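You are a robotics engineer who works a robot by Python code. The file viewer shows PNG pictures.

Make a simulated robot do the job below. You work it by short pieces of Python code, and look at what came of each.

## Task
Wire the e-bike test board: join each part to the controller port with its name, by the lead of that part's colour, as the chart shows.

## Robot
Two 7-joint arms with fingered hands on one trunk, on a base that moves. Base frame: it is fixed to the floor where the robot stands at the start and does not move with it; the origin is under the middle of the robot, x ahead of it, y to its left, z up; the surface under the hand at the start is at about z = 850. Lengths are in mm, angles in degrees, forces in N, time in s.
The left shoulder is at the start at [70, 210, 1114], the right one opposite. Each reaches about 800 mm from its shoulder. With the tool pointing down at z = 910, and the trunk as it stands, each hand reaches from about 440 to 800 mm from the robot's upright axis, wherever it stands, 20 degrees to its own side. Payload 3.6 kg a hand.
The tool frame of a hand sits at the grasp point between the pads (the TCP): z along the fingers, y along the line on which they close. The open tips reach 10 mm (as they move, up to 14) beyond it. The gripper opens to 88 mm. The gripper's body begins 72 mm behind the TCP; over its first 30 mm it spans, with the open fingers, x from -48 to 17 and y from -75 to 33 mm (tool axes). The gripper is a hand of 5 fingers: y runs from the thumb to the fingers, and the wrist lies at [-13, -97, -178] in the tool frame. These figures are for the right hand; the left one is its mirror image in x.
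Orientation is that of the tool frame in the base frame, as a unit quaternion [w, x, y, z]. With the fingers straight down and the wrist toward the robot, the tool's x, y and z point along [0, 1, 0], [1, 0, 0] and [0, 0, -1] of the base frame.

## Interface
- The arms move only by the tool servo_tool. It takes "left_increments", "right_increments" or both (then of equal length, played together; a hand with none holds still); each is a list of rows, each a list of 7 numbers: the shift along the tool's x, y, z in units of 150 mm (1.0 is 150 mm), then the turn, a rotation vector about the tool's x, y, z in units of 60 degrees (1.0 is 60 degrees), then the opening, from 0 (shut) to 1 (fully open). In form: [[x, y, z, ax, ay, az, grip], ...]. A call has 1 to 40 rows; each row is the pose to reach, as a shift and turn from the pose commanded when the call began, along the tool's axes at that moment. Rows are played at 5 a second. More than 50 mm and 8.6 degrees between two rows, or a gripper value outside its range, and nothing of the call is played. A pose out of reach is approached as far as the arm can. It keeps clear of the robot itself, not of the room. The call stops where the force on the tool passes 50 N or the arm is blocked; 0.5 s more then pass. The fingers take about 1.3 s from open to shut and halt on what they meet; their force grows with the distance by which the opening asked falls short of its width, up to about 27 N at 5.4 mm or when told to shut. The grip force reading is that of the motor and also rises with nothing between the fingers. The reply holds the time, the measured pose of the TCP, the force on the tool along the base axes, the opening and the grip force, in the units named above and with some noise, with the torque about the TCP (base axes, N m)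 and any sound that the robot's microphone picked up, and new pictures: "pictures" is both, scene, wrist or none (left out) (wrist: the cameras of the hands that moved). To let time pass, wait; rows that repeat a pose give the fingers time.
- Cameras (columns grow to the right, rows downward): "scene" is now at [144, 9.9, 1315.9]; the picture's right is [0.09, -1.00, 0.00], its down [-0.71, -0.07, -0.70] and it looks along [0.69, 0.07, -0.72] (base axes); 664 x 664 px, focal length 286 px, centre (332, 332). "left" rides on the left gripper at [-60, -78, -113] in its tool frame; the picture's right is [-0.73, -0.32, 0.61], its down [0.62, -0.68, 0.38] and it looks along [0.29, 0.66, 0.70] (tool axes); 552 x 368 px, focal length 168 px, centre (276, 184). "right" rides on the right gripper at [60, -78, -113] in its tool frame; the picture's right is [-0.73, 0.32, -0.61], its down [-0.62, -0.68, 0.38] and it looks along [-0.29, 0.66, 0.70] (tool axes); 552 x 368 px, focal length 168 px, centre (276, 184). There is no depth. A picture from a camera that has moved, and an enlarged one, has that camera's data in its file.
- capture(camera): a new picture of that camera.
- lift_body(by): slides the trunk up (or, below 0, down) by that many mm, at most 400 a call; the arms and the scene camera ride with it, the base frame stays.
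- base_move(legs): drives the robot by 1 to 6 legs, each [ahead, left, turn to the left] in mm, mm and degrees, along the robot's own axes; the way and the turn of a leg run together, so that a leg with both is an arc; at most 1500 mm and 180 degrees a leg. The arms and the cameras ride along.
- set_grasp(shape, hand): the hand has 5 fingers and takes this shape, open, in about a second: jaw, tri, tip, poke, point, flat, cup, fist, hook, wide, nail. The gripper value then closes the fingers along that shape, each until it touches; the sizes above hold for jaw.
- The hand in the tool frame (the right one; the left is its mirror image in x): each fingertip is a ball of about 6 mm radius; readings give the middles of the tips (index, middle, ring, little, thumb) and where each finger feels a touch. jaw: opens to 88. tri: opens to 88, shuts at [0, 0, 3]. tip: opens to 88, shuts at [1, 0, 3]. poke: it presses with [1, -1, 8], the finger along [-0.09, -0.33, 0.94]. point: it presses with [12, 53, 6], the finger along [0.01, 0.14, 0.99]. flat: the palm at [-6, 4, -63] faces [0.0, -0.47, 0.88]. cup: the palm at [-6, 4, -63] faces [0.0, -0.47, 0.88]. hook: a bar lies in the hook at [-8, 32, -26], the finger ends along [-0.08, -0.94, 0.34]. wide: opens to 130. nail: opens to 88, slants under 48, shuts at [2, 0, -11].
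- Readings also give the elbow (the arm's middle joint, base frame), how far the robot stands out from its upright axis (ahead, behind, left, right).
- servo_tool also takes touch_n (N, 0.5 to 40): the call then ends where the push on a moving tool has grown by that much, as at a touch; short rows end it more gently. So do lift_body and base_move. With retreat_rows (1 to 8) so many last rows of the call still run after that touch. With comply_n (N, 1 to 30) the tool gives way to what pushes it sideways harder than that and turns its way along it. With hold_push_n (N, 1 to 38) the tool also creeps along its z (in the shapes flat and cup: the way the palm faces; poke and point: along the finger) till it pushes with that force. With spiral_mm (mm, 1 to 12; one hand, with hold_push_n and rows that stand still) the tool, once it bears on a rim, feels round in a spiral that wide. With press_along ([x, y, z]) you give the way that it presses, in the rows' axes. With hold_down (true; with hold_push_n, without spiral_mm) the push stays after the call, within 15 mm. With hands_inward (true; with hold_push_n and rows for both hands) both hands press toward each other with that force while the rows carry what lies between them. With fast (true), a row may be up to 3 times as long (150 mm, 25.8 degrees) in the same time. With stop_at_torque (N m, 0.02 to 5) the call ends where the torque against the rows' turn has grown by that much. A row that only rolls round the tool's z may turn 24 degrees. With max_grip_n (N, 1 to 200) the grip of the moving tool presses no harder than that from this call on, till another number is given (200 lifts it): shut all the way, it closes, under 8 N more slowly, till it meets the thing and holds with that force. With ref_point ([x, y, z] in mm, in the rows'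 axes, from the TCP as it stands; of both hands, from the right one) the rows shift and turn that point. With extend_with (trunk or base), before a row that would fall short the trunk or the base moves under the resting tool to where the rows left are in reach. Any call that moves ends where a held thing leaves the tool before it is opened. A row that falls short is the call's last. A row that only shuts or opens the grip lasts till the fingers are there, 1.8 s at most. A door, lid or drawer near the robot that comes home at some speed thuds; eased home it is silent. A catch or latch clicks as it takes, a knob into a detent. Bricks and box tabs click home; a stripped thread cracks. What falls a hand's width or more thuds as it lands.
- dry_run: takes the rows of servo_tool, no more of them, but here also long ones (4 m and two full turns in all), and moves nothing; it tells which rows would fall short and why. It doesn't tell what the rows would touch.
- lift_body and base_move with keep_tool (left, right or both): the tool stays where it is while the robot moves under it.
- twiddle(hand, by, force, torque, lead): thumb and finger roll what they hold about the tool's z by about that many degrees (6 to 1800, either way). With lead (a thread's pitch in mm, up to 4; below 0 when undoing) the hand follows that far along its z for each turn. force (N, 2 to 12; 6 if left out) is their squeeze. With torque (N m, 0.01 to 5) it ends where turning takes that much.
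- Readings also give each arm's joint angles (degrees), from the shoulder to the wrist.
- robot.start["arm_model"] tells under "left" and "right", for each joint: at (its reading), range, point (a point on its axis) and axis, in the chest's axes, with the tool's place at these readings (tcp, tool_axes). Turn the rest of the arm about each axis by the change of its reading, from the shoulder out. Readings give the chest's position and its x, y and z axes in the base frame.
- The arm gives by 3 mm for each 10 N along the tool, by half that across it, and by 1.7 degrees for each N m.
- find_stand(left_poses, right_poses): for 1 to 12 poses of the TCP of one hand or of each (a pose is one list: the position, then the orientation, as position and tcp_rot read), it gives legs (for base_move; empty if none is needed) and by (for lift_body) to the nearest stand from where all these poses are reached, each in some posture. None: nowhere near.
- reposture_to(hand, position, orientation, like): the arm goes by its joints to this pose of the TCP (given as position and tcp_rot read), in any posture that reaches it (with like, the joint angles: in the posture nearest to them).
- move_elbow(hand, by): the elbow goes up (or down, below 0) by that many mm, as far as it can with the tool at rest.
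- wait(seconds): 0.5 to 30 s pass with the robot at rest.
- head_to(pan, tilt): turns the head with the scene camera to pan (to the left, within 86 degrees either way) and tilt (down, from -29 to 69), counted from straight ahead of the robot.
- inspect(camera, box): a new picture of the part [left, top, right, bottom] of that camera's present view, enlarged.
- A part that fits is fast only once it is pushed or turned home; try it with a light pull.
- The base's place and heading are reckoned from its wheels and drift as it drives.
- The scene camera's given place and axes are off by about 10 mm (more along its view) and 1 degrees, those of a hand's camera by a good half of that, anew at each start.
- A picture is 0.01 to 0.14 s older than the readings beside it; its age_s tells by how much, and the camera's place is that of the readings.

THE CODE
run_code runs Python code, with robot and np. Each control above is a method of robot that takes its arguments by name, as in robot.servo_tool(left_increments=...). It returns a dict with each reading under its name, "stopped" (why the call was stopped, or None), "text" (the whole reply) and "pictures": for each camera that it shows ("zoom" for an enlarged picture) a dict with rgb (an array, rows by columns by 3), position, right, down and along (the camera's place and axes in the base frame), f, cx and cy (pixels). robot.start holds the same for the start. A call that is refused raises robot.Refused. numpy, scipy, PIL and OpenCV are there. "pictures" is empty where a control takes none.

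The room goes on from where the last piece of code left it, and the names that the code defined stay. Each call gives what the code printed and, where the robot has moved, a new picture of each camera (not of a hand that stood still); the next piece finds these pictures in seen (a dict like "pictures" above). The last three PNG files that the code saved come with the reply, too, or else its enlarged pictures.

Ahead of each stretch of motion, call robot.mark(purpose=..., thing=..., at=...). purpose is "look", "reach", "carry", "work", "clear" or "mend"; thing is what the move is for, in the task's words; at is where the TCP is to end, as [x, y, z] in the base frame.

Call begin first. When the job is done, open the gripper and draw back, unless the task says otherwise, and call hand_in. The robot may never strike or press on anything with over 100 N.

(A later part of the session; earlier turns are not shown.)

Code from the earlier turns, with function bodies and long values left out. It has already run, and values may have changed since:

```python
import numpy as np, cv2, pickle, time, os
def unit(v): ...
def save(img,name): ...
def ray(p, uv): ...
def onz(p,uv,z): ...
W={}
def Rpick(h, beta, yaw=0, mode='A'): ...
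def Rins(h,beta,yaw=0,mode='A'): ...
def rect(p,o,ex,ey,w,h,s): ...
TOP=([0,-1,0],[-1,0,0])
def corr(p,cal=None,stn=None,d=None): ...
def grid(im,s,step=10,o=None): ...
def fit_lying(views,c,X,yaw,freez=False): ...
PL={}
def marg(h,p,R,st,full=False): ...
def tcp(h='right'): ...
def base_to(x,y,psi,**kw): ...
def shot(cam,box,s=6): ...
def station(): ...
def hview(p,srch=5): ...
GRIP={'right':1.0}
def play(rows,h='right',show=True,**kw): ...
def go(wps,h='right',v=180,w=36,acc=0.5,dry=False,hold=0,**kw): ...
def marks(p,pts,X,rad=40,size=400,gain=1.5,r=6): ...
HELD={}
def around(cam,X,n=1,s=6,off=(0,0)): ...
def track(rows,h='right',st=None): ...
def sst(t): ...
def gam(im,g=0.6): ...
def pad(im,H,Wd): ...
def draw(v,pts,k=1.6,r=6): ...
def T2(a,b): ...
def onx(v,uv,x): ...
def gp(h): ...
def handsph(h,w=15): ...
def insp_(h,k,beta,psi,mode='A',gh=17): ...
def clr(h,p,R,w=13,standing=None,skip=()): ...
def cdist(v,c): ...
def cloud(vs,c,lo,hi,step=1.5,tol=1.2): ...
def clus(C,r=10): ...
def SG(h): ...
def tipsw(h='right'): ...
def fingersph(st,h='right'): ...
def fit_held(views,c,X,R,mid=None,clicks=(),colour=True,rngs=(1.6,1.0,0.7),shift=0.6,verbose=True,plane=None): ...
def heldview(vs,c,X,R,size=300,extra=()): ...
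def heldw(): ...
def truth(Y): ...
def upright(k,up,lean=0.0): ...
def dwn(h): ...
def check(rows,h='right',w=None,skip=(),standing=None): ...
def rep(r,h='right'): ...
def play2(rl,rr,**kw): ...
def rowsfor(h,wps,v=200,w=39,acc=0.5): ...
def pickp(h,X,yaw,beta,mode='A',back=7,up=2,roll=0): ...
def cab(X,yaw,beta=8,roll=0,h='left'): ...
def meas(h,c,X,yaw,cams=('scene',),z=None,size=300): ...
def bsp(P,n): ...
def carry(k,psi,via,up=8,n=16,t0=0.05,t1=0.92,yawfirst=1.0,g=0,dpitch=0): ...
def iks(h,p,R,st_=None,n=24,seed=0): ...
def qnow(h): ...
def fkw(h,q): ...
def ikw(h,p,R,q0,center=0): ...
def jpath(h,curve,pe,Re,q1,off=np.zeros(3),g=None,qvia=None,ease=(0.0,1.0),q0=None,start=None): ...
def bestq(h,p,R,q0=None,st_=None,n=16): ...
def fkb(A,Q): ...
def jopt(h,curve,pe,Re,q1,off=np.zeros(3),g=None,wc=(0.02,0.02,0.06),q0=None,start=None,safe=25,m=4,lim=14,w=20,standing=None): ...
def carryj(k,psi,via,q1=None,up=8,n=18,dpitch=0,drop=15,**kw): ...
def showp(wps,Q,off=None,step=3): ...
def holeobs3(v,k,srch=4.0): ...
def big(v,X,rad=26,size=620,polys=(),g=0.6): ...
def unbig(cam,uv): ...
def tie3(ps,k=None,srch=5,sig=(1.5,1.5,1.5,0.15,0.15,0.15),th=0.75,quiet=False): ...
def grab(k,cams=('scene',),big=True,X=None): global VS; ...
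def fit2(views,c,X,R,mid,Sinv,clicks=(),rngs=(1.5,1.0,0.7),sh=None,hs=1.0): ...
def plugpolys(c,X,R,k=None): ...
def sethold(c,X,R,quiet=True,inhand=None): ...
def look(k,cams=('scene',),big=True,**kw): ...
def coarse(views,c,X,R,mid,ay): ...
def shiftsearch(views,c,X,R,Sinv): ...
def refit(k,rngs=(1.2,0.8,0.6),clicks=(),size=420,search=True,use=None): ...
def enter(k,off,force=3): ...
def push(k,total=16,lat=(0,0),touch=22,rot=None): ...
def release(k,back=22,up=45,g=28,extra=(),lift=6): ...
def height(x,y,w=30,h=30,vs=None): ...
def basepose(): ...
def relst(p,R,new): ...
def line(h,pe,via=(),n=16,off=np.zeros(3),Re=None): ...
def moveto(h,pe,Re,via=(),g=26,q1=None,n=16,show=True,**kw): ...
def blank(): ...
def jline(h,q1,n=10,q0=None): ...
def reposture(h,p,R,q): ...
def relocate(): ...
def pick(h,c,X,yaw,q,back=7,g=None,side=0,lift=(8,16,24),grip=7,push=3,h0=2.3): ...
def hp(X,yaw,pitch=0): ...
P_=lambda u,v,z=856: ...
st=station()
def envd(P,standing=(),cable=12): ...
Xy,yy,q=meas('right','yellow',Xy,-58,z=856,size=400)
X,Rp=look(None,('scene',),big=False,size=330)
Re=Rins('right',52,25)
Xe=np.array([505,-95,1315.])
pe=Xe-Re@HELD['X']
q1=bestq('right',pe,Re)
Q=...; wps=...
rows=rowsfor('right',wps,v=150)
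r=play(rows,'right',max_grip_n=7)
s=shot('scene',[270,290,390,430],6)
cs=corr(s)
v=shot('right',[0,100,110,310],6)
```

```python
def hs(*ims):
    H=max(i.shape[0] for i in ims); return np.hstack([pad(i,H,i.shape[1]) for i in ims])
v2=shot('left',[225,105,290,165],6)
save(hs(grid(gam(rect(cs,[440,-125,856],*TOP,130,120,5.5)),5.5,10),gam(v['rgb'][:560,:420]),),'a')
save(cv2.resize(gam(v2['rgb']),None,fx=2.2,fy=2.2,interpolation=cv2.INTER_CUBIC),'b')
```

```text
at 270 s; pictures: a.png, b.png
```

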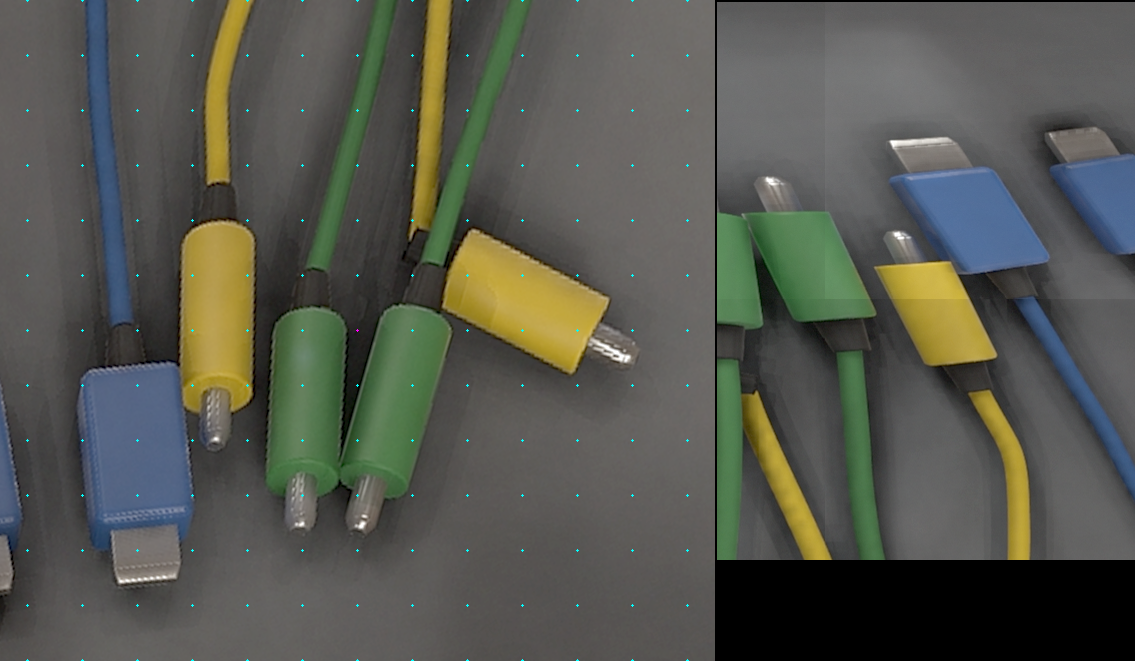

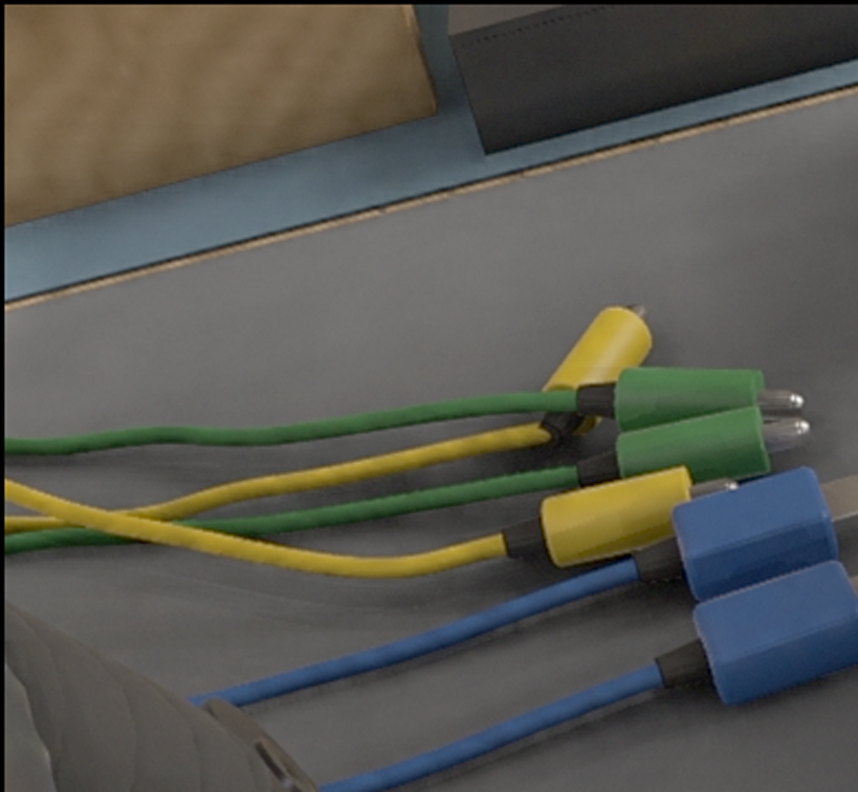

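```python
v=shot('right',[0,100,130,320],5); w_=shot('right',[0,0,552,368],2.5); tie3([v,w_]); cr=corr(v)
v2=shot('left',[170,100,300,165],6); w_=shot('left',[0,0,552,368],2.5); tie3([v2,w_]); cl=corr(v2)
def along(C,ax=0,step=15):
    out=[]
    for a in np.arange(C[:,ax].min(),C[:,ax].max(),step):
        m=C[np.abs(C[:,ax]-a)<2]
        while len(m):
            k=np.linalg.norm(m-m[0],axis=1)<9; out.append(m[k].mean(0).round(0).astype(int).tolist()); m=m[~k]
    return out
print('green',along(cloud([cs,cl],'green',(450,-200,850),(600,-90,866),step=1.0,tol=-0.8)))
print('yellow',along(cloud([cs,cl],'yellow',(455,-200,850),(620,-80,920),step=1.0,tol=-0.8)))
save(grid(gam(rect(cs,[520,-150,853],*TOP,200,260,3.4)),3.4,10),'a')
for yaw in (-15,-30,-45):
    p_,R_=pickp('right',[525,-160,858],yaw,8,back=0,up=0); print(yaw,marg('right',p_,R_,st),clr('right',p_,R_,10,skip=('table',)))
    p_,R_=pickp('right',[525,-215,960],yaw,8,back=0,up=0); print('  ',marg('right',p_,R_,st),clr('right',p_,R_,10,skip=('table',)))
print([marg('left',*pickp('left',X,y,8,back=0,up=0),st) for X,y in (([525,-160,858],-15),([525,-160,858],10),([525,-215,960],0),([530,-215,865],10))])
```

```text
right tie [ 0.56 -0.74  1.15 -0.07 -0.09  0.14] n 19  bad {}
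left tie [1.45 0.02 0.56 0.08 0.04 0.17] n 22  bad {}
green [[451, -138, 860], [451, -117, 857], [465, -143, 860], [465, -122, 854], [480, -148, 859], [480, -126, 853], [495, -154, 857], [495, -130, 852], [510, -158, 856], [510, -133, 851], [525, -165, 855], [525, -136, 851], [540, -174, 854], [555, -181, 852], [570, -185, 852], [570, -149, 851], [585, -193, 851], [585, -152, 851]]
yellow [[455, -102, 853], [455, -99, 858], [456, -97, 879], [455, -96, 853], [470, -138, 855], [470, -100, 855], [470, -97, 879], [485, -139, 855], [485, -101, 877], [485, -100, 855], [500, -141, 854], [500, -106, 875], [500, -104, 857], [515, -142, 854], [515, -112, 873], [515, -110, 860], [530, -145, 853], [530, -118, 865], [545, -148, 851], [545, -125, 865], [560, -152, 852], [560, -133, 867], [575, -156, 853], [575, -156, 861], [575, -141, 872], [575, -139, 862], [590, -160, 853], [590, -161, 869], [590, -149, 878], [590, -146, 861], [605, -166, 876], [605, -165, 852], [605, -158, 884], [605, -153, 859]]
-15 28 [(-17.1, 'stand', 68), (21.1, 'shelf', 68)]
   22 [(-72.1, 'stand', 68), (39.9, 'shelf', 17)]
-30 36 [(-16.8, 'stand', 68), (21.2, 'shelf', 68)]
   31 [(-60.4, 'stand', 68), (42.7, 'shelf', 17)]
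-45 45 [(-5.1, 'stand', 68), (24.1, 'shelf', 68)]
   31 [(-34.5, 'stand', 68), (47.3, 'shelf', 17)]
[9, 31, 20, 17]
at 270 s; pictures: a.png
```

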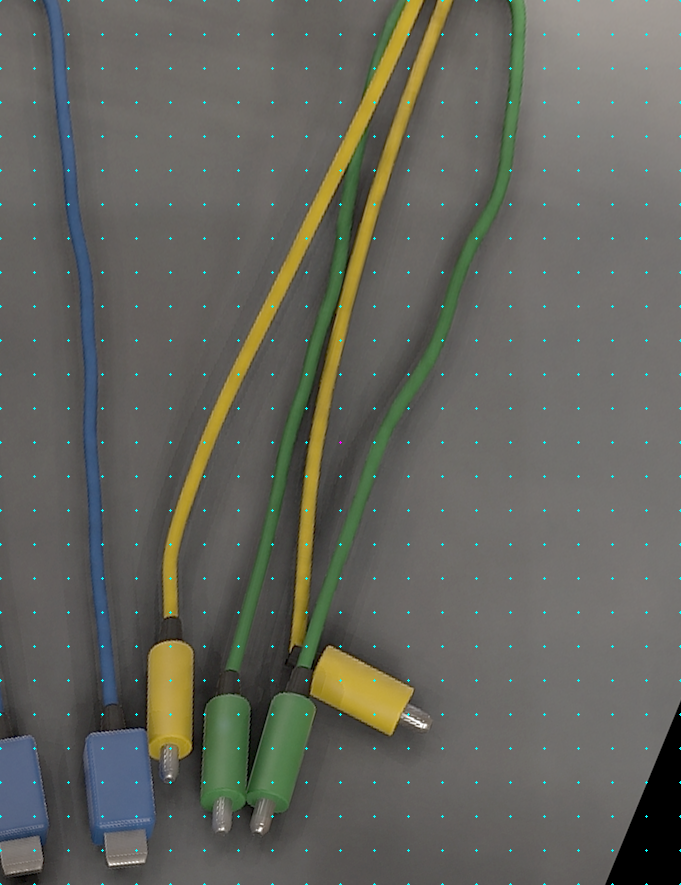

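```python
def cab(X,yaw,beta=8,roll=0,h='left'): return pickp(h,X,yaw,beta,'A',back=0,up=0,roll=roll)
pc,Rc=cab([512,-159,859],-6); print(marg('left',pc,Rc,st))
wl=moveto('left',pc+[0,0,45],Rc,via=[(440,60,990),(500,-120,950)],g=10)+[(pc+[0,0,17],Rc,9,90)]
rowsL=rowsfor('left',wl,v=200); check(rowsL,'left',skip=('table',)); track(rowsL,'left')
pr_,Rr_=np.array([310,-310,985.]),Rpick('right',12,-10)
wr=moveto('right',pr_,Rr_,via=[(430,-230,1230),(330,-310,1100)],g=26)
rowsR=rowsfor('right',wr,v=230); check(rowsR,'right'); track(rowsR,'right')
def gap2(rl,rr):
    n=max(len(rl),len(rr)); o=[]
    for i in range(n):
        a,b=rl[min(i,len(rl)-1)],rr[min(i,len(rr)-1)]; A,B=handsph('left',20),handsph('right',20)
        o.append((np.linalg.norm((a[0]+A[:,:3]@a[1].T)[:,None]-(b[0]+B[:,:3]@b[1].T)[None],axis=2)-A[:,3:]-B[:,3][None]).min())
    print('hands gap %.0f'%min(o))
gap2(rowsL,rowsR)
```

```text
26
goal q [(23, [76, 7, -91, 53, 113, -58, -49]), (18, [70, 6, -78, 53, 101, -63, -47])]
   [439.  99. 977.] z [-0.4 -0.1 -0.9] [71, 61, -79, 101, 122, -64, -35]
   [463.   7. 966.] z [-0.3 -0.1 -0.9] [75, 44, -83, 92, 117, -62, -33]
   [491. -84. 942.] z [-0.2 -0.  -1. ] [77, 25, -87, 76, 114, -60, -38]
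   [ 512. -161.  892.] z [-0.1  0.  -1. ] [76, 7, -91, 53, 113, -58, -49]
rows 14 clear [(53.0, 'chart', 68, 12), (104.8, 'c_orange', 13, 0)] | dry: every row is in reach 
track: max err 0.0 min margin 13 end q [ 71.   5. -87.  49. 110. -58. -52.] max step 9.0
goal q [(14, [107, 73, -118, 111, -50, 67, 118]), (13, [105, 74, -116, 111, -51, 68, 118])]
   [ 461. -172. 1248.] z [ 0.4  0.2 -0.9] [123, 45, -100, 90, -36, 66, 102]
   [ 400. -240. 1177.] z [ 0.2  0.1 -1. ] [125, 60, -108, 104, -38, 67, 109]
   [ 353. -282. 1089.] z [ 0.   0.1 -1. ] [120, 70, -115, 111, -44, 67, 115]
   [ 310. -310.  985.] z [-0.2  0.  -1. ] [107, 73, -118, 111, -50, 67, 118]
rows 14 clear [(95.4, 'batt', 4, 13), (106.5, 'stand', 17, 6), (186.9, 'chart', 17, 0)] | dry: every row is in reach 
track: max err 0.0 min margin 12 end q [ 109.   73. -121.  111.  -50.   66.  117.] max step 7.0
hands gap 191
at 270 s; pictures: scene
```

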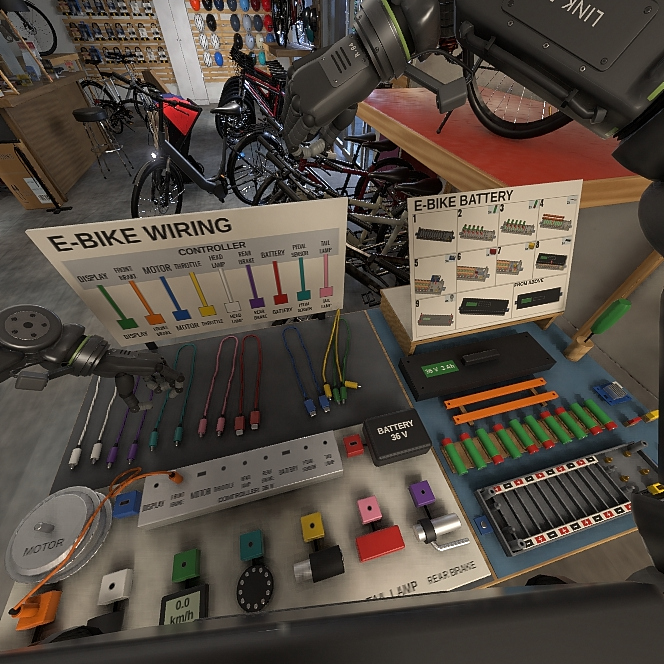

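```python
robot.mark(purpose='mend',thing='green lead, to lift its end off the yellow plug',at=[float(x) for x in pc])
r=play2(rowsL,rowsR,max_grip_n=200); print(r['left_fingertips'])
HELD['h']='left'; Xc=np.array([512,-158.5,856.])
vs=grab(None,('scene','right'),X=Xc+[0,0,8])
T_=np.array([truth(x)[0] for x in tipsw('left')]); print(T_)
C=cloud(vs[:2],'green',(500,-170,850),(525,-148,866),step=0.7,tol=-1.0); print(along(C,step=6) if len(C) else None)
save(np.hstack([marks(v,list(T_)+[Xc],Xc+[0,0,8],rad=45,size=400) for v in vs]),'a')
```

```text
t 274.8 stop  | p [ 513.4 -158.8  864.1] F [-0.5, -0.1, -1.1] w 8.4 g 0.0 q [69, 5, -83, 50, 105, -60, -51]
t 274.8 stop  | p [ 308.1 -308.3  984.6] F [-0.1, -0.3, -0.1] w 26.5 g 0.1 q [105, 74, -116, 112, -52, 66, 120]
[[-3.5, 11.4, -9.7], [7.8, -2.9, -39.1], [20.4, -5.9, -45.9], [31.0, -7.1, -51.8], [-1.9, -12.2, -11.9]]
left no features
scene tie [ 0.17  0.01 -0.42  0.    0.02  0.01] n 15  bad {}
right tie [ 0.24 -0.57 -0.58 -0.05 -0.04  0.02] n 17  bad {}
[[ 510.19 -169.98  874.18]
 [ 514.47 -146.7   876.16]]
[[501, -155, 857], [506, -157, 856], [512, -159, 856]]
at 275 s; pictures: scene, right, left, a.png
```

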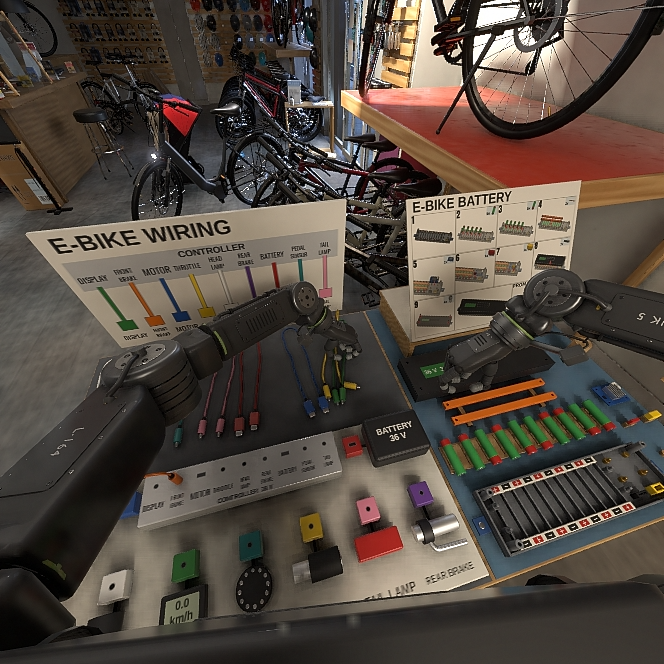

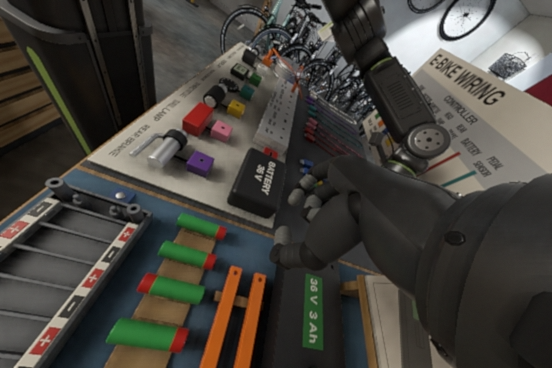

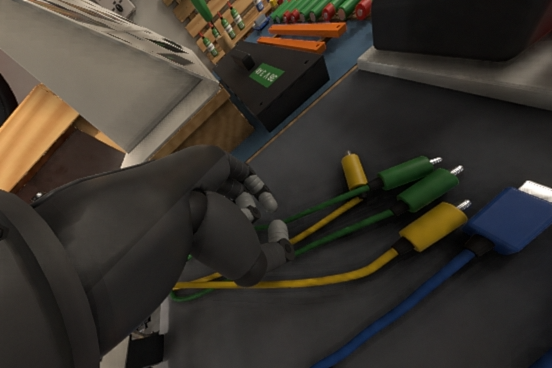

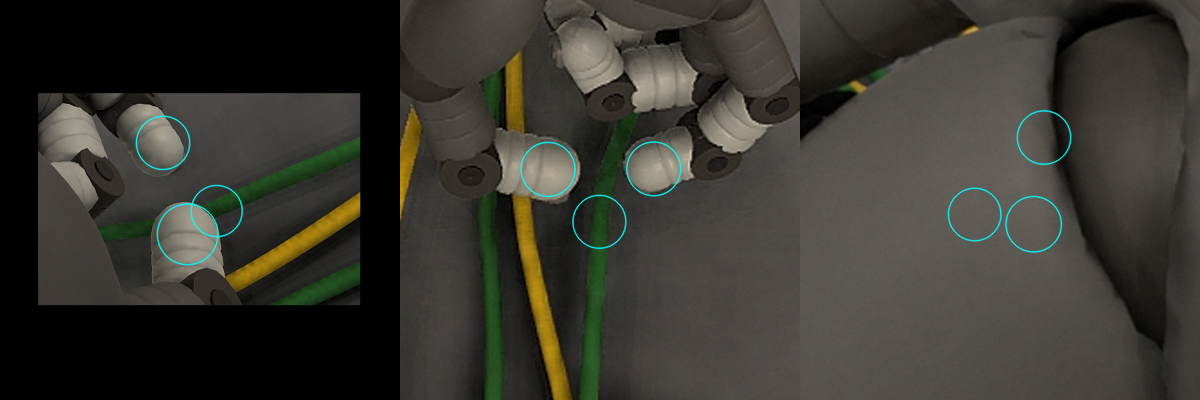

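```python
p,R=tcp('left'); G=GRIP['left']
r=play([(p+[0,-1.5,-d],R,G) for d in (5,10,14,17,19)],'left',touch_n=2); print(tipsw('left'))
p,R=tcp('left'); r=play([(p,R,0)],'left',max_grip_n=6); print(r['left_fingertips'][0],r['left_fingertips'][4])
p,R=tcp('left'); r=play([(p+[-2*i,0,12*i],R,0) for i in (1,2,3)],'left',max_grip_n=6); print(r['left_fingertips'][0],r['left_fingertips'][4])
X=tipsw('left').mean(0); a=around('scene',X+[-30,0,-20],1,6); b=around('left',X+[-30,0,-15],1,3); save(hs(gam(a['rgb']),gam(b['rgb'])),'a')
```

```text
t 277.0 stop stopped in row 5 (left hand): the force on the tool changed by as much as w | p [ 514.9 -161.3  845.6] F [-1.1, 0.1, 2.7] w 9.2 g 0.0 q [67, 3, -82, 45, 104, -60, -54]
[[ 511.68 -172.48  855.68]
 [ 516.22 -150.43  856.8 ]]
t 278.1 stop  | p [ 514.6 -161.   845.4] F [0.2, -0.1, 2.4] w 0.2 g 6.1 q [67, 4, -82, 46, 104, -60, -54]
[-1.8, 5.0, -10.2] [-2.4, -7.5, -11.7]
t 279.4 stop  | p [ 507.9 -161.1  880.1] F [-0.1, 0.2, -0.2] w 0.2 g 5.8 q [70, 7, -82, 55, 103, -60, -47]
[-3.9, 4.6, -9.8] [-3.0, -7.5, -11.3]
at 279 s; pictures: scene, left, a.png
```

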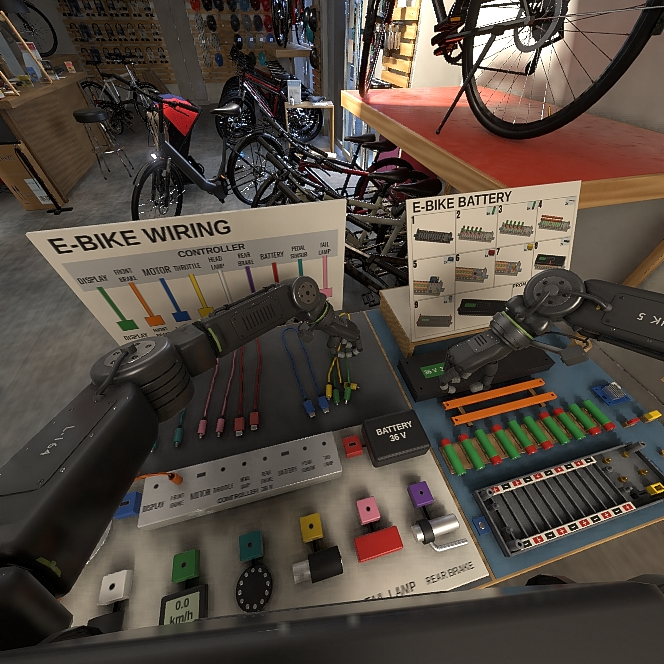

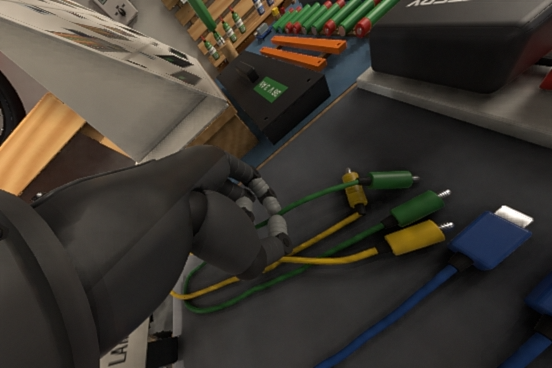

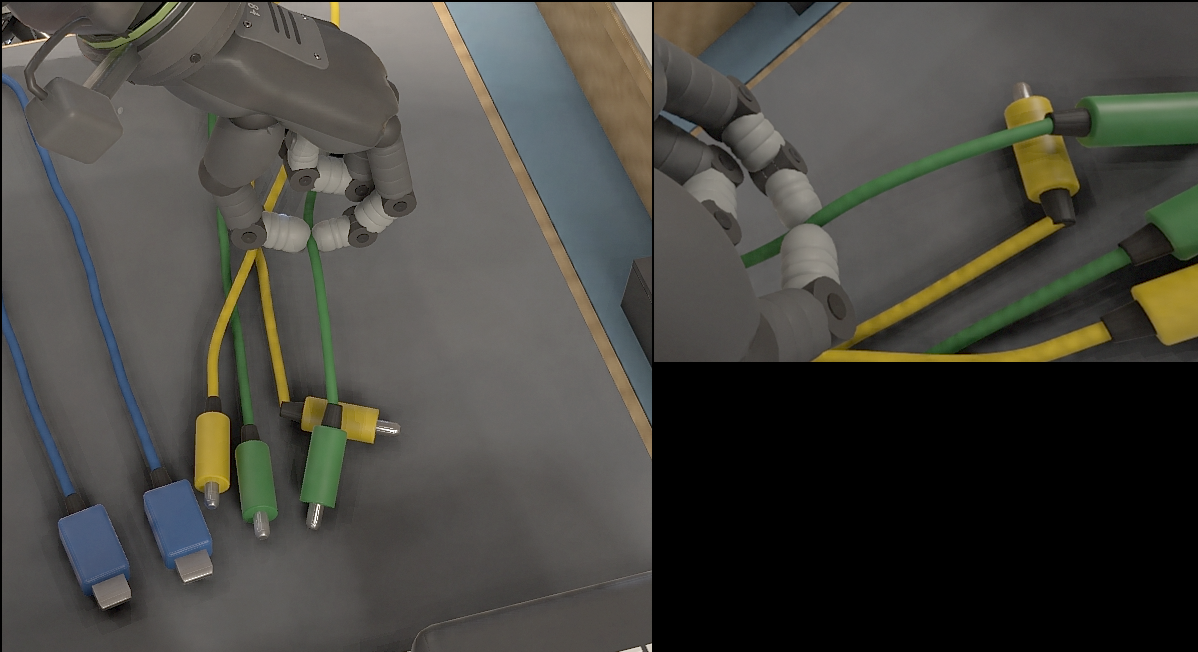

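```python
robot.mark(purpose='mend',thing='green plug, laid down clear of the yellow lead',at=[530.,-222.,850.])
wl=[cab([495,-168,950],-4)+(0,),cab([487,-218,955],0)+(0,),cab([489,-221,938],0)+(0,),cab([520,-222,900],2)+(0,),cab([532,-222,864],2)+(0,)]
rows=rowsfor('left',wl,v=100); check(rows,'left',skip=('table',)); track(rows,'left')
r=play(rows,'left',max_grip_n=6)
p,R=tcp('left'); robot.mark(purpose='clear',thing='green lead',at=[float(x) for x in p+[-20,20,90]])
r=play([(p,R,20/88)],'left',max_grip_n=200)
r=go([(p+[0,0,25],R,22,100),(p+[-25,30,95],R,24)],'left',v=180)
s=shot('scene',[270,300,410,440],6); s['d']=np.array([0.2,0,-0.45,0,.02,.02]); cs=corr(s); save(gam(s['rgb']),'a')
```

```text
rows 13 clear [(20.5, 'shelf', 8, 11), (58.7, 'chart', 68, 0)] | dry: left hand would fall short: row 12, 13 (row 12: the arm is stretched; short by 3.0 mm and 0.0 degrees; the last pose is in reach with the trunk moved by -50.0 mm; with extend_with the robot looks for a place from which the rows are in reach) 
track: max err 3.7 min margin 4 end q [ 71. -19. -80.   8. 110. -59. -63.] max step 13.0
t 282.8 stop  | p [ 529.5 -223.7  857.8] F [-0.6, -0.4, 0.1] w 0.2 g 5.8 q [71, -19, -79, 8, 109, -60, -62]
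   > left hand out of reach, approached as far as the arm can: row 13 (row 13: the arm is stretched; short by 6.0 mm and 0.0 degrees)
t 284.1 stop  | p [ 529.5 -223.9  857.9] F [-0.1, 0.1, 0.1] w 20.6 g 0.0 q [71, -19, -79, 8, 108, -60, -62]
t 285.9 stop  | p [ 502.1 -193.1  951.9] F [0.5, 0.0, 0.1] w 23.9 g 0.0 q [78, 7, -83, 62, 101, -58, -28]
at 286 s; pictures: scene, left, a.png
```

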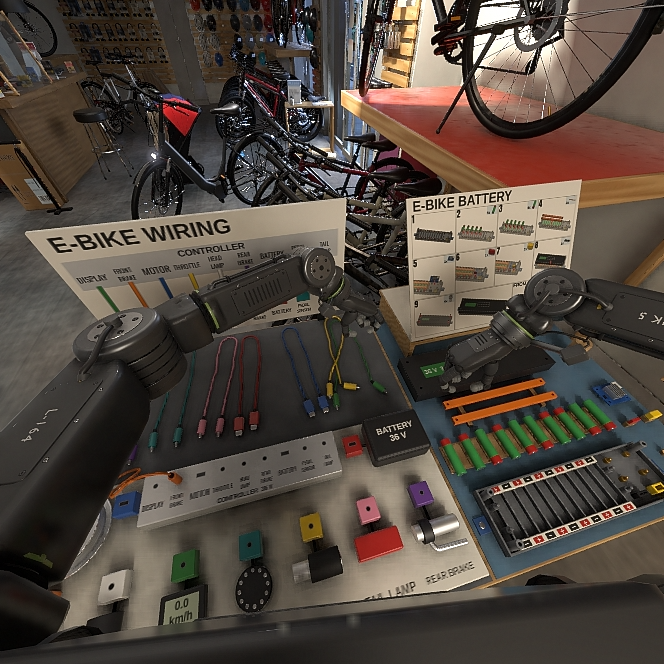

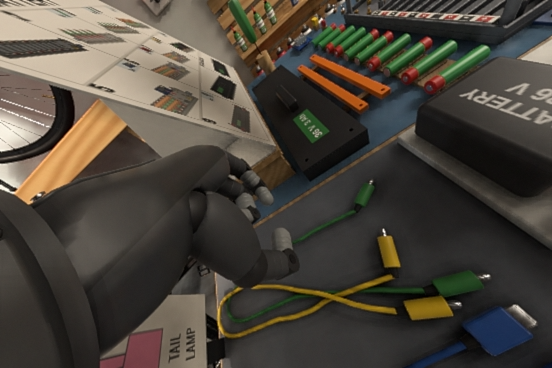

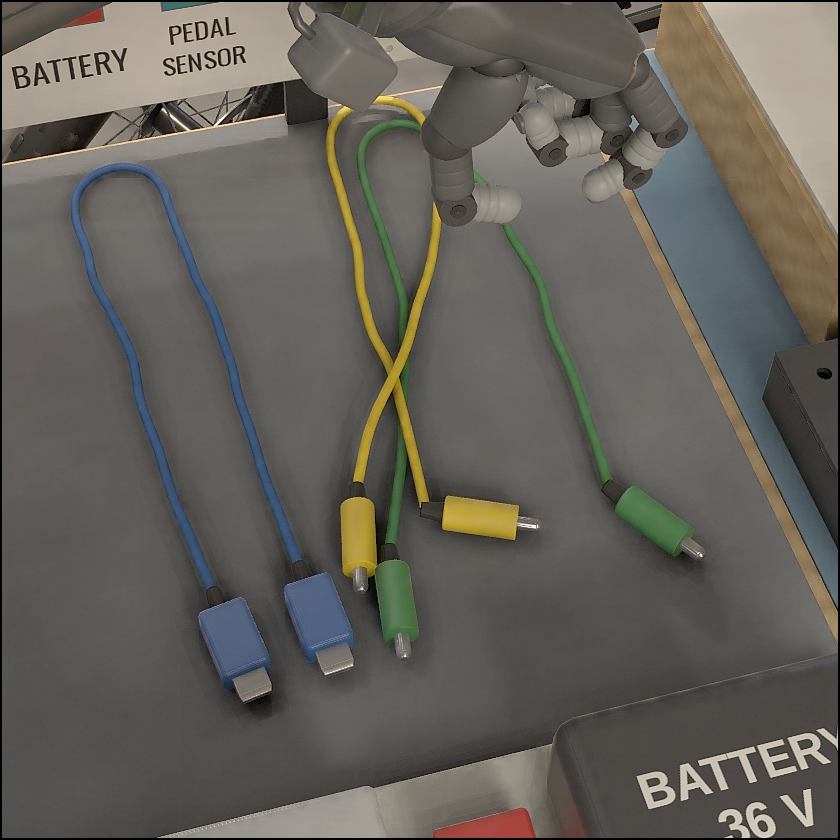

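```python
P_=lambda u,v,z=856:onz(cs,(u,v),z)
for key,uv,y0 in ((('yellow',0),(358,535),-8),(('yellow',1),(482,518),70),(('green',0),(398,600),-8),(('green',1),(652,520),35),(('blue',0),(234,642),4),(('blue',1),(320,615),5)):
    X,y,e=fit_lying([cs],key[0],P_(*uv),y0); print(key,X,round(y,1),round(e,2)); PL[key]=(X,y)
v2=shot('left',[210,230,430,345],5); cl=corr(v2)
print('yellow',along(cloud([cs,cl],'yellow',(475,-200,850),(600,-90,890),step=1.0,tol=-1.2)))
Xa,ya=PL['yellow',1]
PZ=[('left',pickp('left',Xa,ya,24)),('left',cab([520,-110,870],0)),('left',cab([350,125,1010],0)),('right',insp_('right','c_yellow',22,78))]
res=[]
for x in range(-220,1,30):
  for y in range(-240,61,30):
    for a in (-40,-30,-20,-10,0,15):
        s_=(x,y,a,1190); m=[marg(h,*v,s_) for h,v in PZ]; pi=max((marg('left',*insp_('left','p_yellow',22,ps),s_),ps) for ps in (-80,-30,-15,0,20))
        if min(m+[pi[0]])>=8: res.append((round(np.hypot(x+22,y-5)+3*abs(a+10)-8*min(m+[pi[0]])),x,y,a,m,pi))
for o in sorted(res)[:8]: print(o)
blank()
```

```text
('yellow', 0) [ 445.29 -106.7   856.  ] -12.3 0.22
('yellow', 1) [ 441.86 -153.69  856.  ] 65.7 0.14
('green', 0) [ 415.73 -113.57  856.  ] -7.8 0.24
('green', 1) [ 424.45 -217.31  856.  ] 32.3 0.11
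('blue', 0) [413.91 -53.05 856.  ] 7.0 0.56
('blue', 1) [416.44 -84.36 856.  ] 4.7 0.33
yellow [[476, -137, 854], [476, -136, 862], [475, -136, 870], [476, -118, 873], [475, -116, 859], [475, -115, 851], [490, -138, 854], [490, -137, 862], [490, -137, 868], [490, -125, 867], [490, -123, 858], [490, -122, 851], [505, -137, 854], [505, -135, 861], [505, -137, 872], [504, -136, 878], [504, -131, 852], [520, -146, 869], [520, -142, 860], [520, -141, 853], [535, -152, 856], [535, -153, 867], [535, -154, 874], [535, -138, 854], [535, -136, 861], [550, -160, 859], [550, -159, 851], [550, -137, 854], [550, -137, 862], [550, -136, 868], [551, -163, 872], [565, -168, 856], [565, -170, 867], [565, -138, 854], [565, -138, 863], [564, -138, 871], [565, -170, 876], [580, -175, 854], [580, -176, 863], [580, -176, 872], [579, -175, 877], [580, -142, 854], [580, -141, 862], [595, -181, 853], [594, -180, 859], [595, -143, 854], [595, -142, 861], [595, -141, 868]]
(-88, -70, 0, -10, [40, 25, 22, 31], (17, -80))
(-77, -40, 0, -10, [40, 32, 18, 34], (12, -80))
(-73, -40, 30, -10, [40, 29, 18, 36], (13, -80))
(-69, -70, -30, -10, [42, 27, 25, 27], (16, -80))
(-67, -40, -30, 0, [39, 21, 25, 43], (17, -80))
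(-62, -40, 60, -10, [35, 23, 18, 35], (15, -80))
(-62, -10, 30, 0, [30, 16, 19, 36], (15, -80))
(-61, -10, 0, 0, [34, 23, 19, 39], (13, -80))
at 286 s; pictures: a.png
```

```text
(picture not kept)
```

```python
NS=(-75,0,-10); s_=NS+(1190,)
for ps in (-78,-72,-66,-60): print(ps,marg('left',*insp_('left','p_yellow',22,ps),s_),marg('left',*insp_('left','p_yellow',22,ps,gh=50),s_),clr('left',*insp_('left','p_yellow',21,ps,gh=15)))
pk,Rk=pickp('left',Xa,ya,24,back=7)
robot.mark(purpose='reach',thing='yellow plug',at=[float(x) for x in pk])
r=base_to(*NS); cs=relocate(); st=station()
wl=moveto('left',pk+[0,0,50],Rk,via=[],g=24)+[(pk+[0,0,15],Rk,22,90)]
rowsL=rowsfor('left',wl,v=200); check(rowsL,'left',skip=('table',)); track(rowsL,'left')
```

```text
-78 16 12 [(-6.7, 'ctrl', 69), (1.3, 'throttle', 5)]
-72 13 8 [(1.3, 'throttle', 5), (7.7, 'board', 69)]
-66 10 5 [(1.4, 'throttle', 5), (7.7, 'board', 69)]
-60 8 3 [(1.6, 'throttle', 5), (7.7, 'board', 69)]
base [-69.6, 0.5, -10.3] None
located [-1.4  -0.   -0.07] n 22 res 0.04 0.06 d [ 0.55  0.   -0.57  0.01  0.03  0.01]
goal q [(37, [72, 25, -94, 94, 45, -44, 79]), (14, [39, 13, -48, 94, 32, -67, 46])]
   [ 446. -188.  941.] z [-0.2 -0.1 -1. ] [75, 13, -84, 72, 90, -51, -5]
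   [ 446. -175.  926.] z [-0.2 -0.2 -1. ] [73, 19, -86, 81, 76, -45, 21]
   [ 446. -163.  911.] z [-0.2 -0.3 -0.9] [72, 22, -89, 88, 61, -43, 49]
   [ 445. -150.  897.] z [-0.2 -0.4 -0.9] [72, 25, -94, 94, 45, -44, 79]
rows 13 clear [(57.5, 'board', 17, 12), (60.7, 'shelf', 8, 1), (66.9, 'batt', 17, 9)] | dry: every row is in reach 
track: max err 0.0 min margin 23 end q [ 68.  23. -94.  90.  42. -41.  78.] max step 14.0
at 287 s; pictures: scene, right, left, a.png
```

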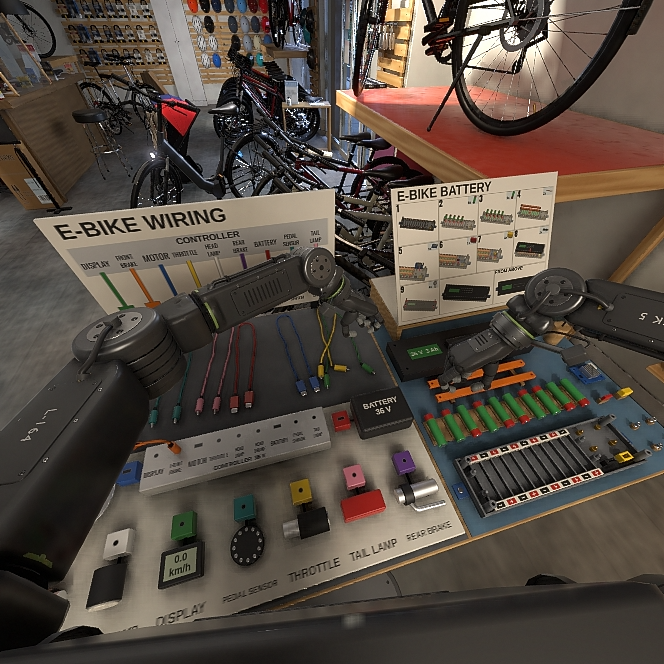

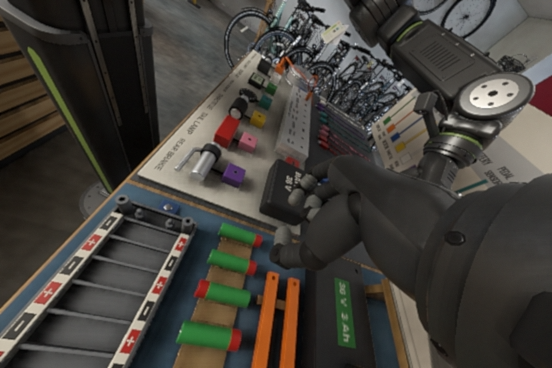

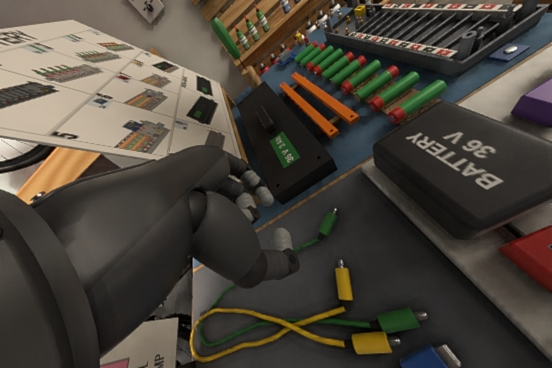

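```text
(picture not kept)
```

```python
pk,Rk=pickp('left',Xa,ya,21,back=7)
wl=moveto('left',pk+[0,0,50],Rk,via=[],g=24,show=False)+[(pk+[0,0,15],Rk,22,90)]
r=play(rowsfor('left',wl,v=200),'left')
Xa,ya,q=meas('left','yellow',Xa,ya,z=856,size=360)
```

```text
goal q [(35, [74, 24, -95, 94, 45, -46, 79]), (13, [41, 14, -51, 94, 31, -68, 47])]
t 290.3 stop  | p [ 447.3 -150.5  859.7] F [0.1, 0.4, 0.0] w 23.0 g 0.0 q [67, 22, -91, 91, 40, -46, 76]
left tie [ 1.05 -1.09 -0.32  0.11  0.   -0.07] n 5  bad {}
scene tie [ 1.27  0.02 -0.19 -0.    0.12  0.01] n 18  bad {}
plug [ 441.8  -153.59  856.09] yaw 65.9 shift [ 0.25 -0.34  0.21] tips(up,side,fwd) [[14.7, -22.4, -6.2], [14.2, 12.8, -7.0]]
at 290 s; pictures: scene, left, a.png
```

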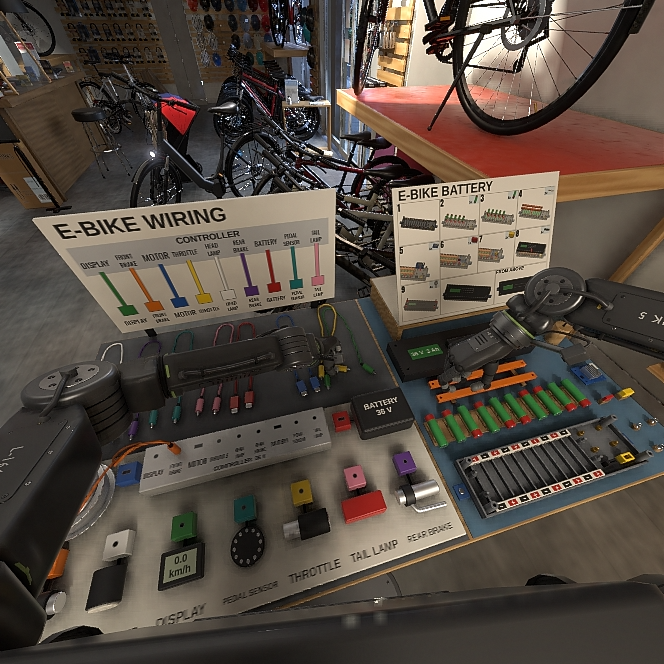

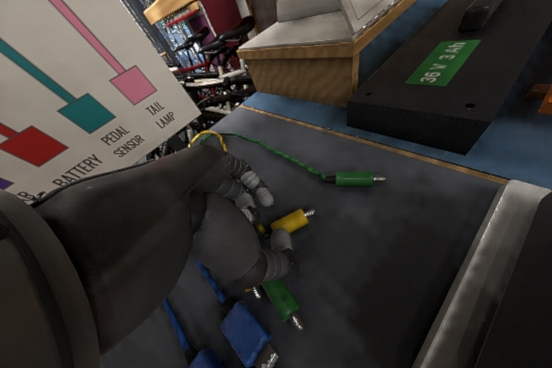

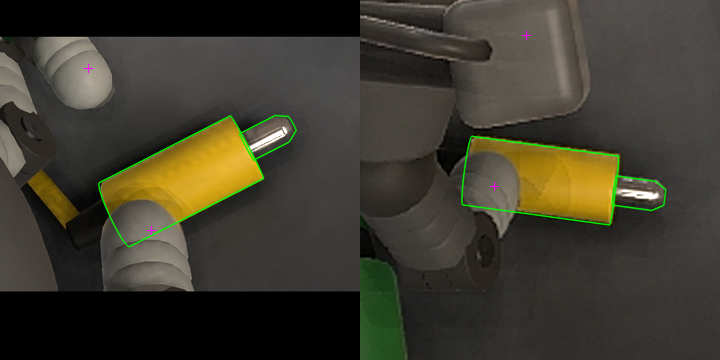

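```python
r=pick('left','yellow',Xa,ya,q,back=7,grip=9)
X,Rp=look(None,('scene',),big=False,size=300)
wps,Q=carryj('p_yellow',-72,[(440,-145,960),(350,-90,995),(240,-25,975)],up=7); showp(wps,Q)
rows=rowsfor('left',wps,v=170); check(rows,'left'); track(rows,'left')
```

```text
t 292.3 stop  | p [ 443.7 -147.8  845.5] F [0.3, 0.5, 2.6] w 22.6 g 0.1 q [65, 22, -92, 90, 38, -45, 78]
   > left_touch: [[2.5, 13.0, -4.9], -, -, -, [2.0, -16.7, -4.9]]
   went down 14.2 of 11.9
t 293.8 stop  | p [ 443.8 -147.5  845.1] F [0.5, 0.2, 3.5] w 8.9 g 4.7 q [65, 22, -92, 90, 38, -45, 78]
   > left_touch: [[-1.3, 7.2, -8.9], -, -, -, [-2.0, -8.4, -9.6]]
   [-3.0, 9.3, -11.6] [-1.4, -12.9, -11.8]
t 295.1 stop  | p [ 444.5 -147.8  868. ] F [-0.6, -0.7, -1.1] w 7.6 g 3.7 q [67, 23, -91, 92, 40, -47, 77]
   > left_touch: [[-3.0, 5.1, -10.3], -, -, -, [-2.0, -7.8, -12.3]]
   [-2.9, 8.8, -10.1] [-1.4, -12.9, -11.8]
pts [('l', 0, 49), ('l', 1, 22), ('s', 0, 32), ('s', 1, 13)] shift [ 0.53 -1.81  0.74] sd tip [1.19 0.51 1.78] sd ang [1.28 1.91]
held: pitch 24.7 skew -2.9 pinch (h,side,fwd) [ 1.63 -0.1  -6.75]
goal q [(10, [73, 62, -116, 134, -28, 20, 2]), (10, [51, 65, -91, 134, -51, 27, 23])]
   [ 429. -140.  934.] z [ 0.  -0.4 -0.9] [72, 32, -93, 104, 33, -36, 65]
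   [ 395. -118.  970.] z [ 0.2 -0.4 -0.9] [74, 41, -96, 114, 25, -23, 54]
   [344. -86. 982.] z [ 0.3 -0.6 -0.8] [75, 50, -100, 123, 14, -9, 41]
   [293. -58. 979.] z [ 0.3 -0.7 -0.7] [75, 57, -104, 128, 2, 6, 28]
   [256. -38. 962.] z [ 0.3 -0.8 -0.5] [75, 60, -109, 129, -11, 17, 16]
   [198. -14. 930.] z [ 0.3 -0.9 -0.4] [73, 62, -116, 134, -28, 20, 2]
rows 23 clear [(13.5, 'ctrl', 69, 22), (27.5, 'table', 13, 0), (79.3, 'batt', 17, 4)] | dry: every row is in reach 
track: max err 0.0 min margin 11 end q [  69.   62. -114.  132.  -29.   21.    1.] max step 5.0
at 295 s; pictures: scene, left, a.png
```

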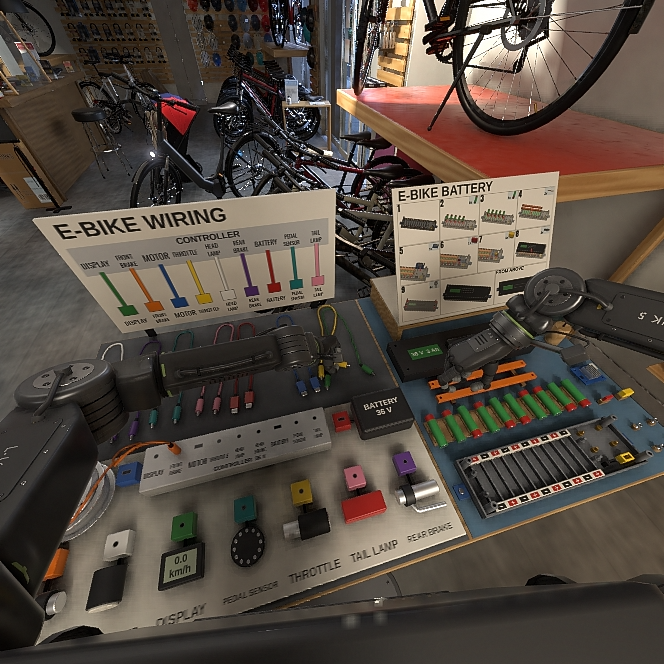

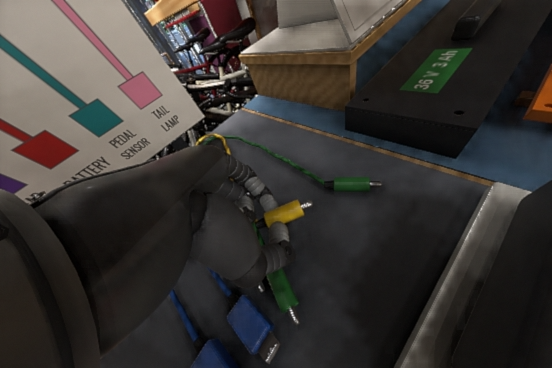

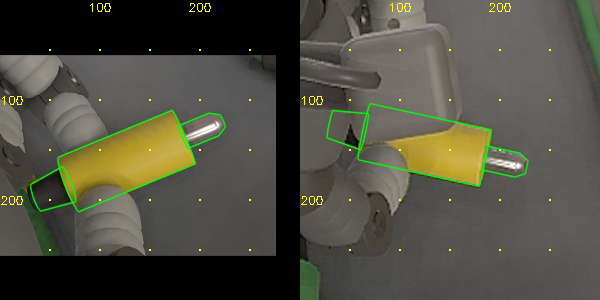

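```python
robot.mark(purpose='carry',thing='yellow plug to the THROTTLE part socket',at=[float(x) for x in wps[-1][0]])
r=play(rows,'left',max_grip_n=11); print(r['left_fingertips'][0],r['left_fingertips'][4])
X,Rp=look('p_yellow',('scene','right'),size=400)
```

```text
t 300.2 stop  | p [199.4 -25.1 920.2] F [0.2, 0.5, -0.8] w 7.7 g 5.4 q [70, 61, -116, 133, -28, 20, 0]
   > left_touch: [[-2.9, 5.6, -10.1], -, -, -, [-3.1, -8.7, -11.8]]
[-2.5, 7.9, -9.9] [-4.1, -13.4, -11.8]
left no features
scene tie [ 0.32  0.03 -0.47  0.01  0.02  0.01] n 14  bad {}
right tie [ 0.86  0.2   0.87  0.   -0.01 -0.09] n 16 hole bad {}
pts [('l', 0, 36), ('l', 1, 23), ('s', 0, 8), ('r', 0, 20), ('r', 1, 3)] shift [ 2.56  0.74 -1.88] sd tip [0.21 0.84 0.89] sd ang [0.82 1.42]
held: pitch 20.7 skew 2.5 pinch (h,side,fwd) [-0.75  1.9  -3.  ]
TIP-HOLE [-1.56  1.93  9.53] lean xy deg [-6.25  2.3 ] wide
at 300 s; pictures: scene, left, a.png
```

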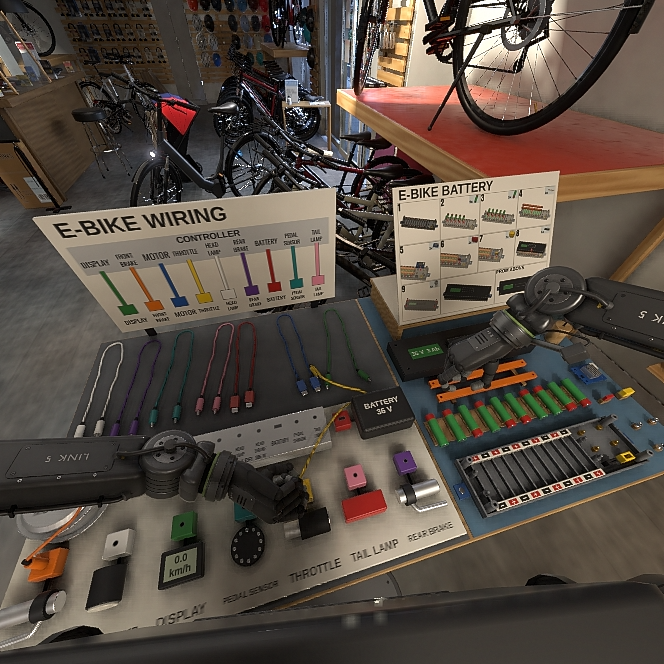

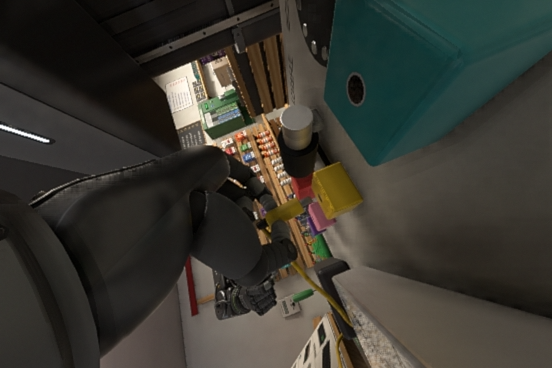

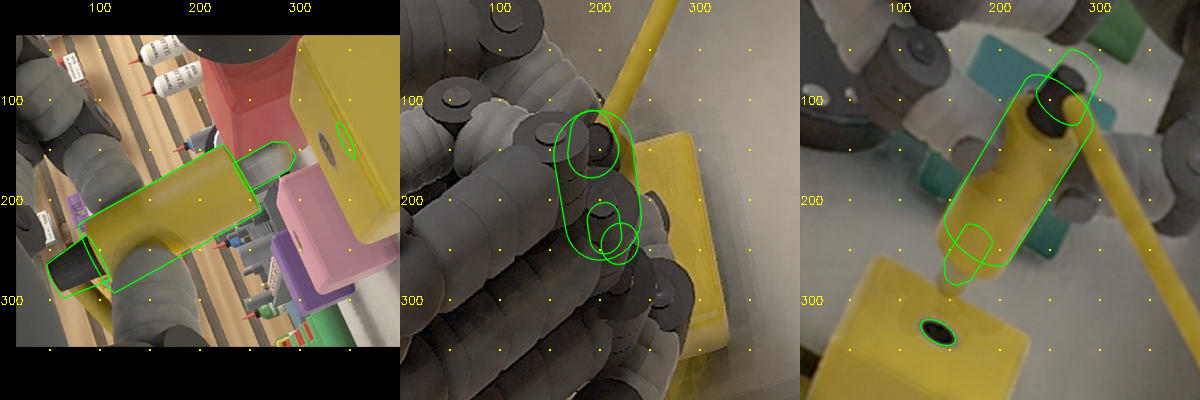

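```python
def holeclick(i,k,uv):
    v=VS[i]; u=unbig(v['cam'],uv); rr=ray(v,u); d=unit(rr[1] if isinstance(rr,tuple) else rr); e=W[k]-v['position']; sh=e-d*(e@d)
    v['position']=v['position']+sh; v['d']=v.get('d',np.zeros(6))+np.r_[sh,0,0,0]; v['cov']=np.zeros((6,6)); v['cov'][:3,:3]=np.eye(3)*0.15**2+np.outer(d,d)*2.0**2; print('camera shift',sh)
holeclick(0,'p_yellow',(326,150))
X,Rp=refit('p_yellow',use=[0,2],size=400)
```

```text
camera shift [ 2.18  0.68 -5.64]
pts [('l', 0, 44), ('l', 1, 24), ('r', 0, 23)] shift [0.09 1.3  0.33] sd tip [0.25 1.06 0.39] sd ang [1.18 2.15]
held: pitch 15.3 skew -0.6 pinch (h,side,fwd) [-0.48  2.01 -3.03]
TIP-HOLE [-1.29  5.7   6.2 ] lean xy deg [-4.94  8.41] wide
at 300 s; pictures: a.png
```

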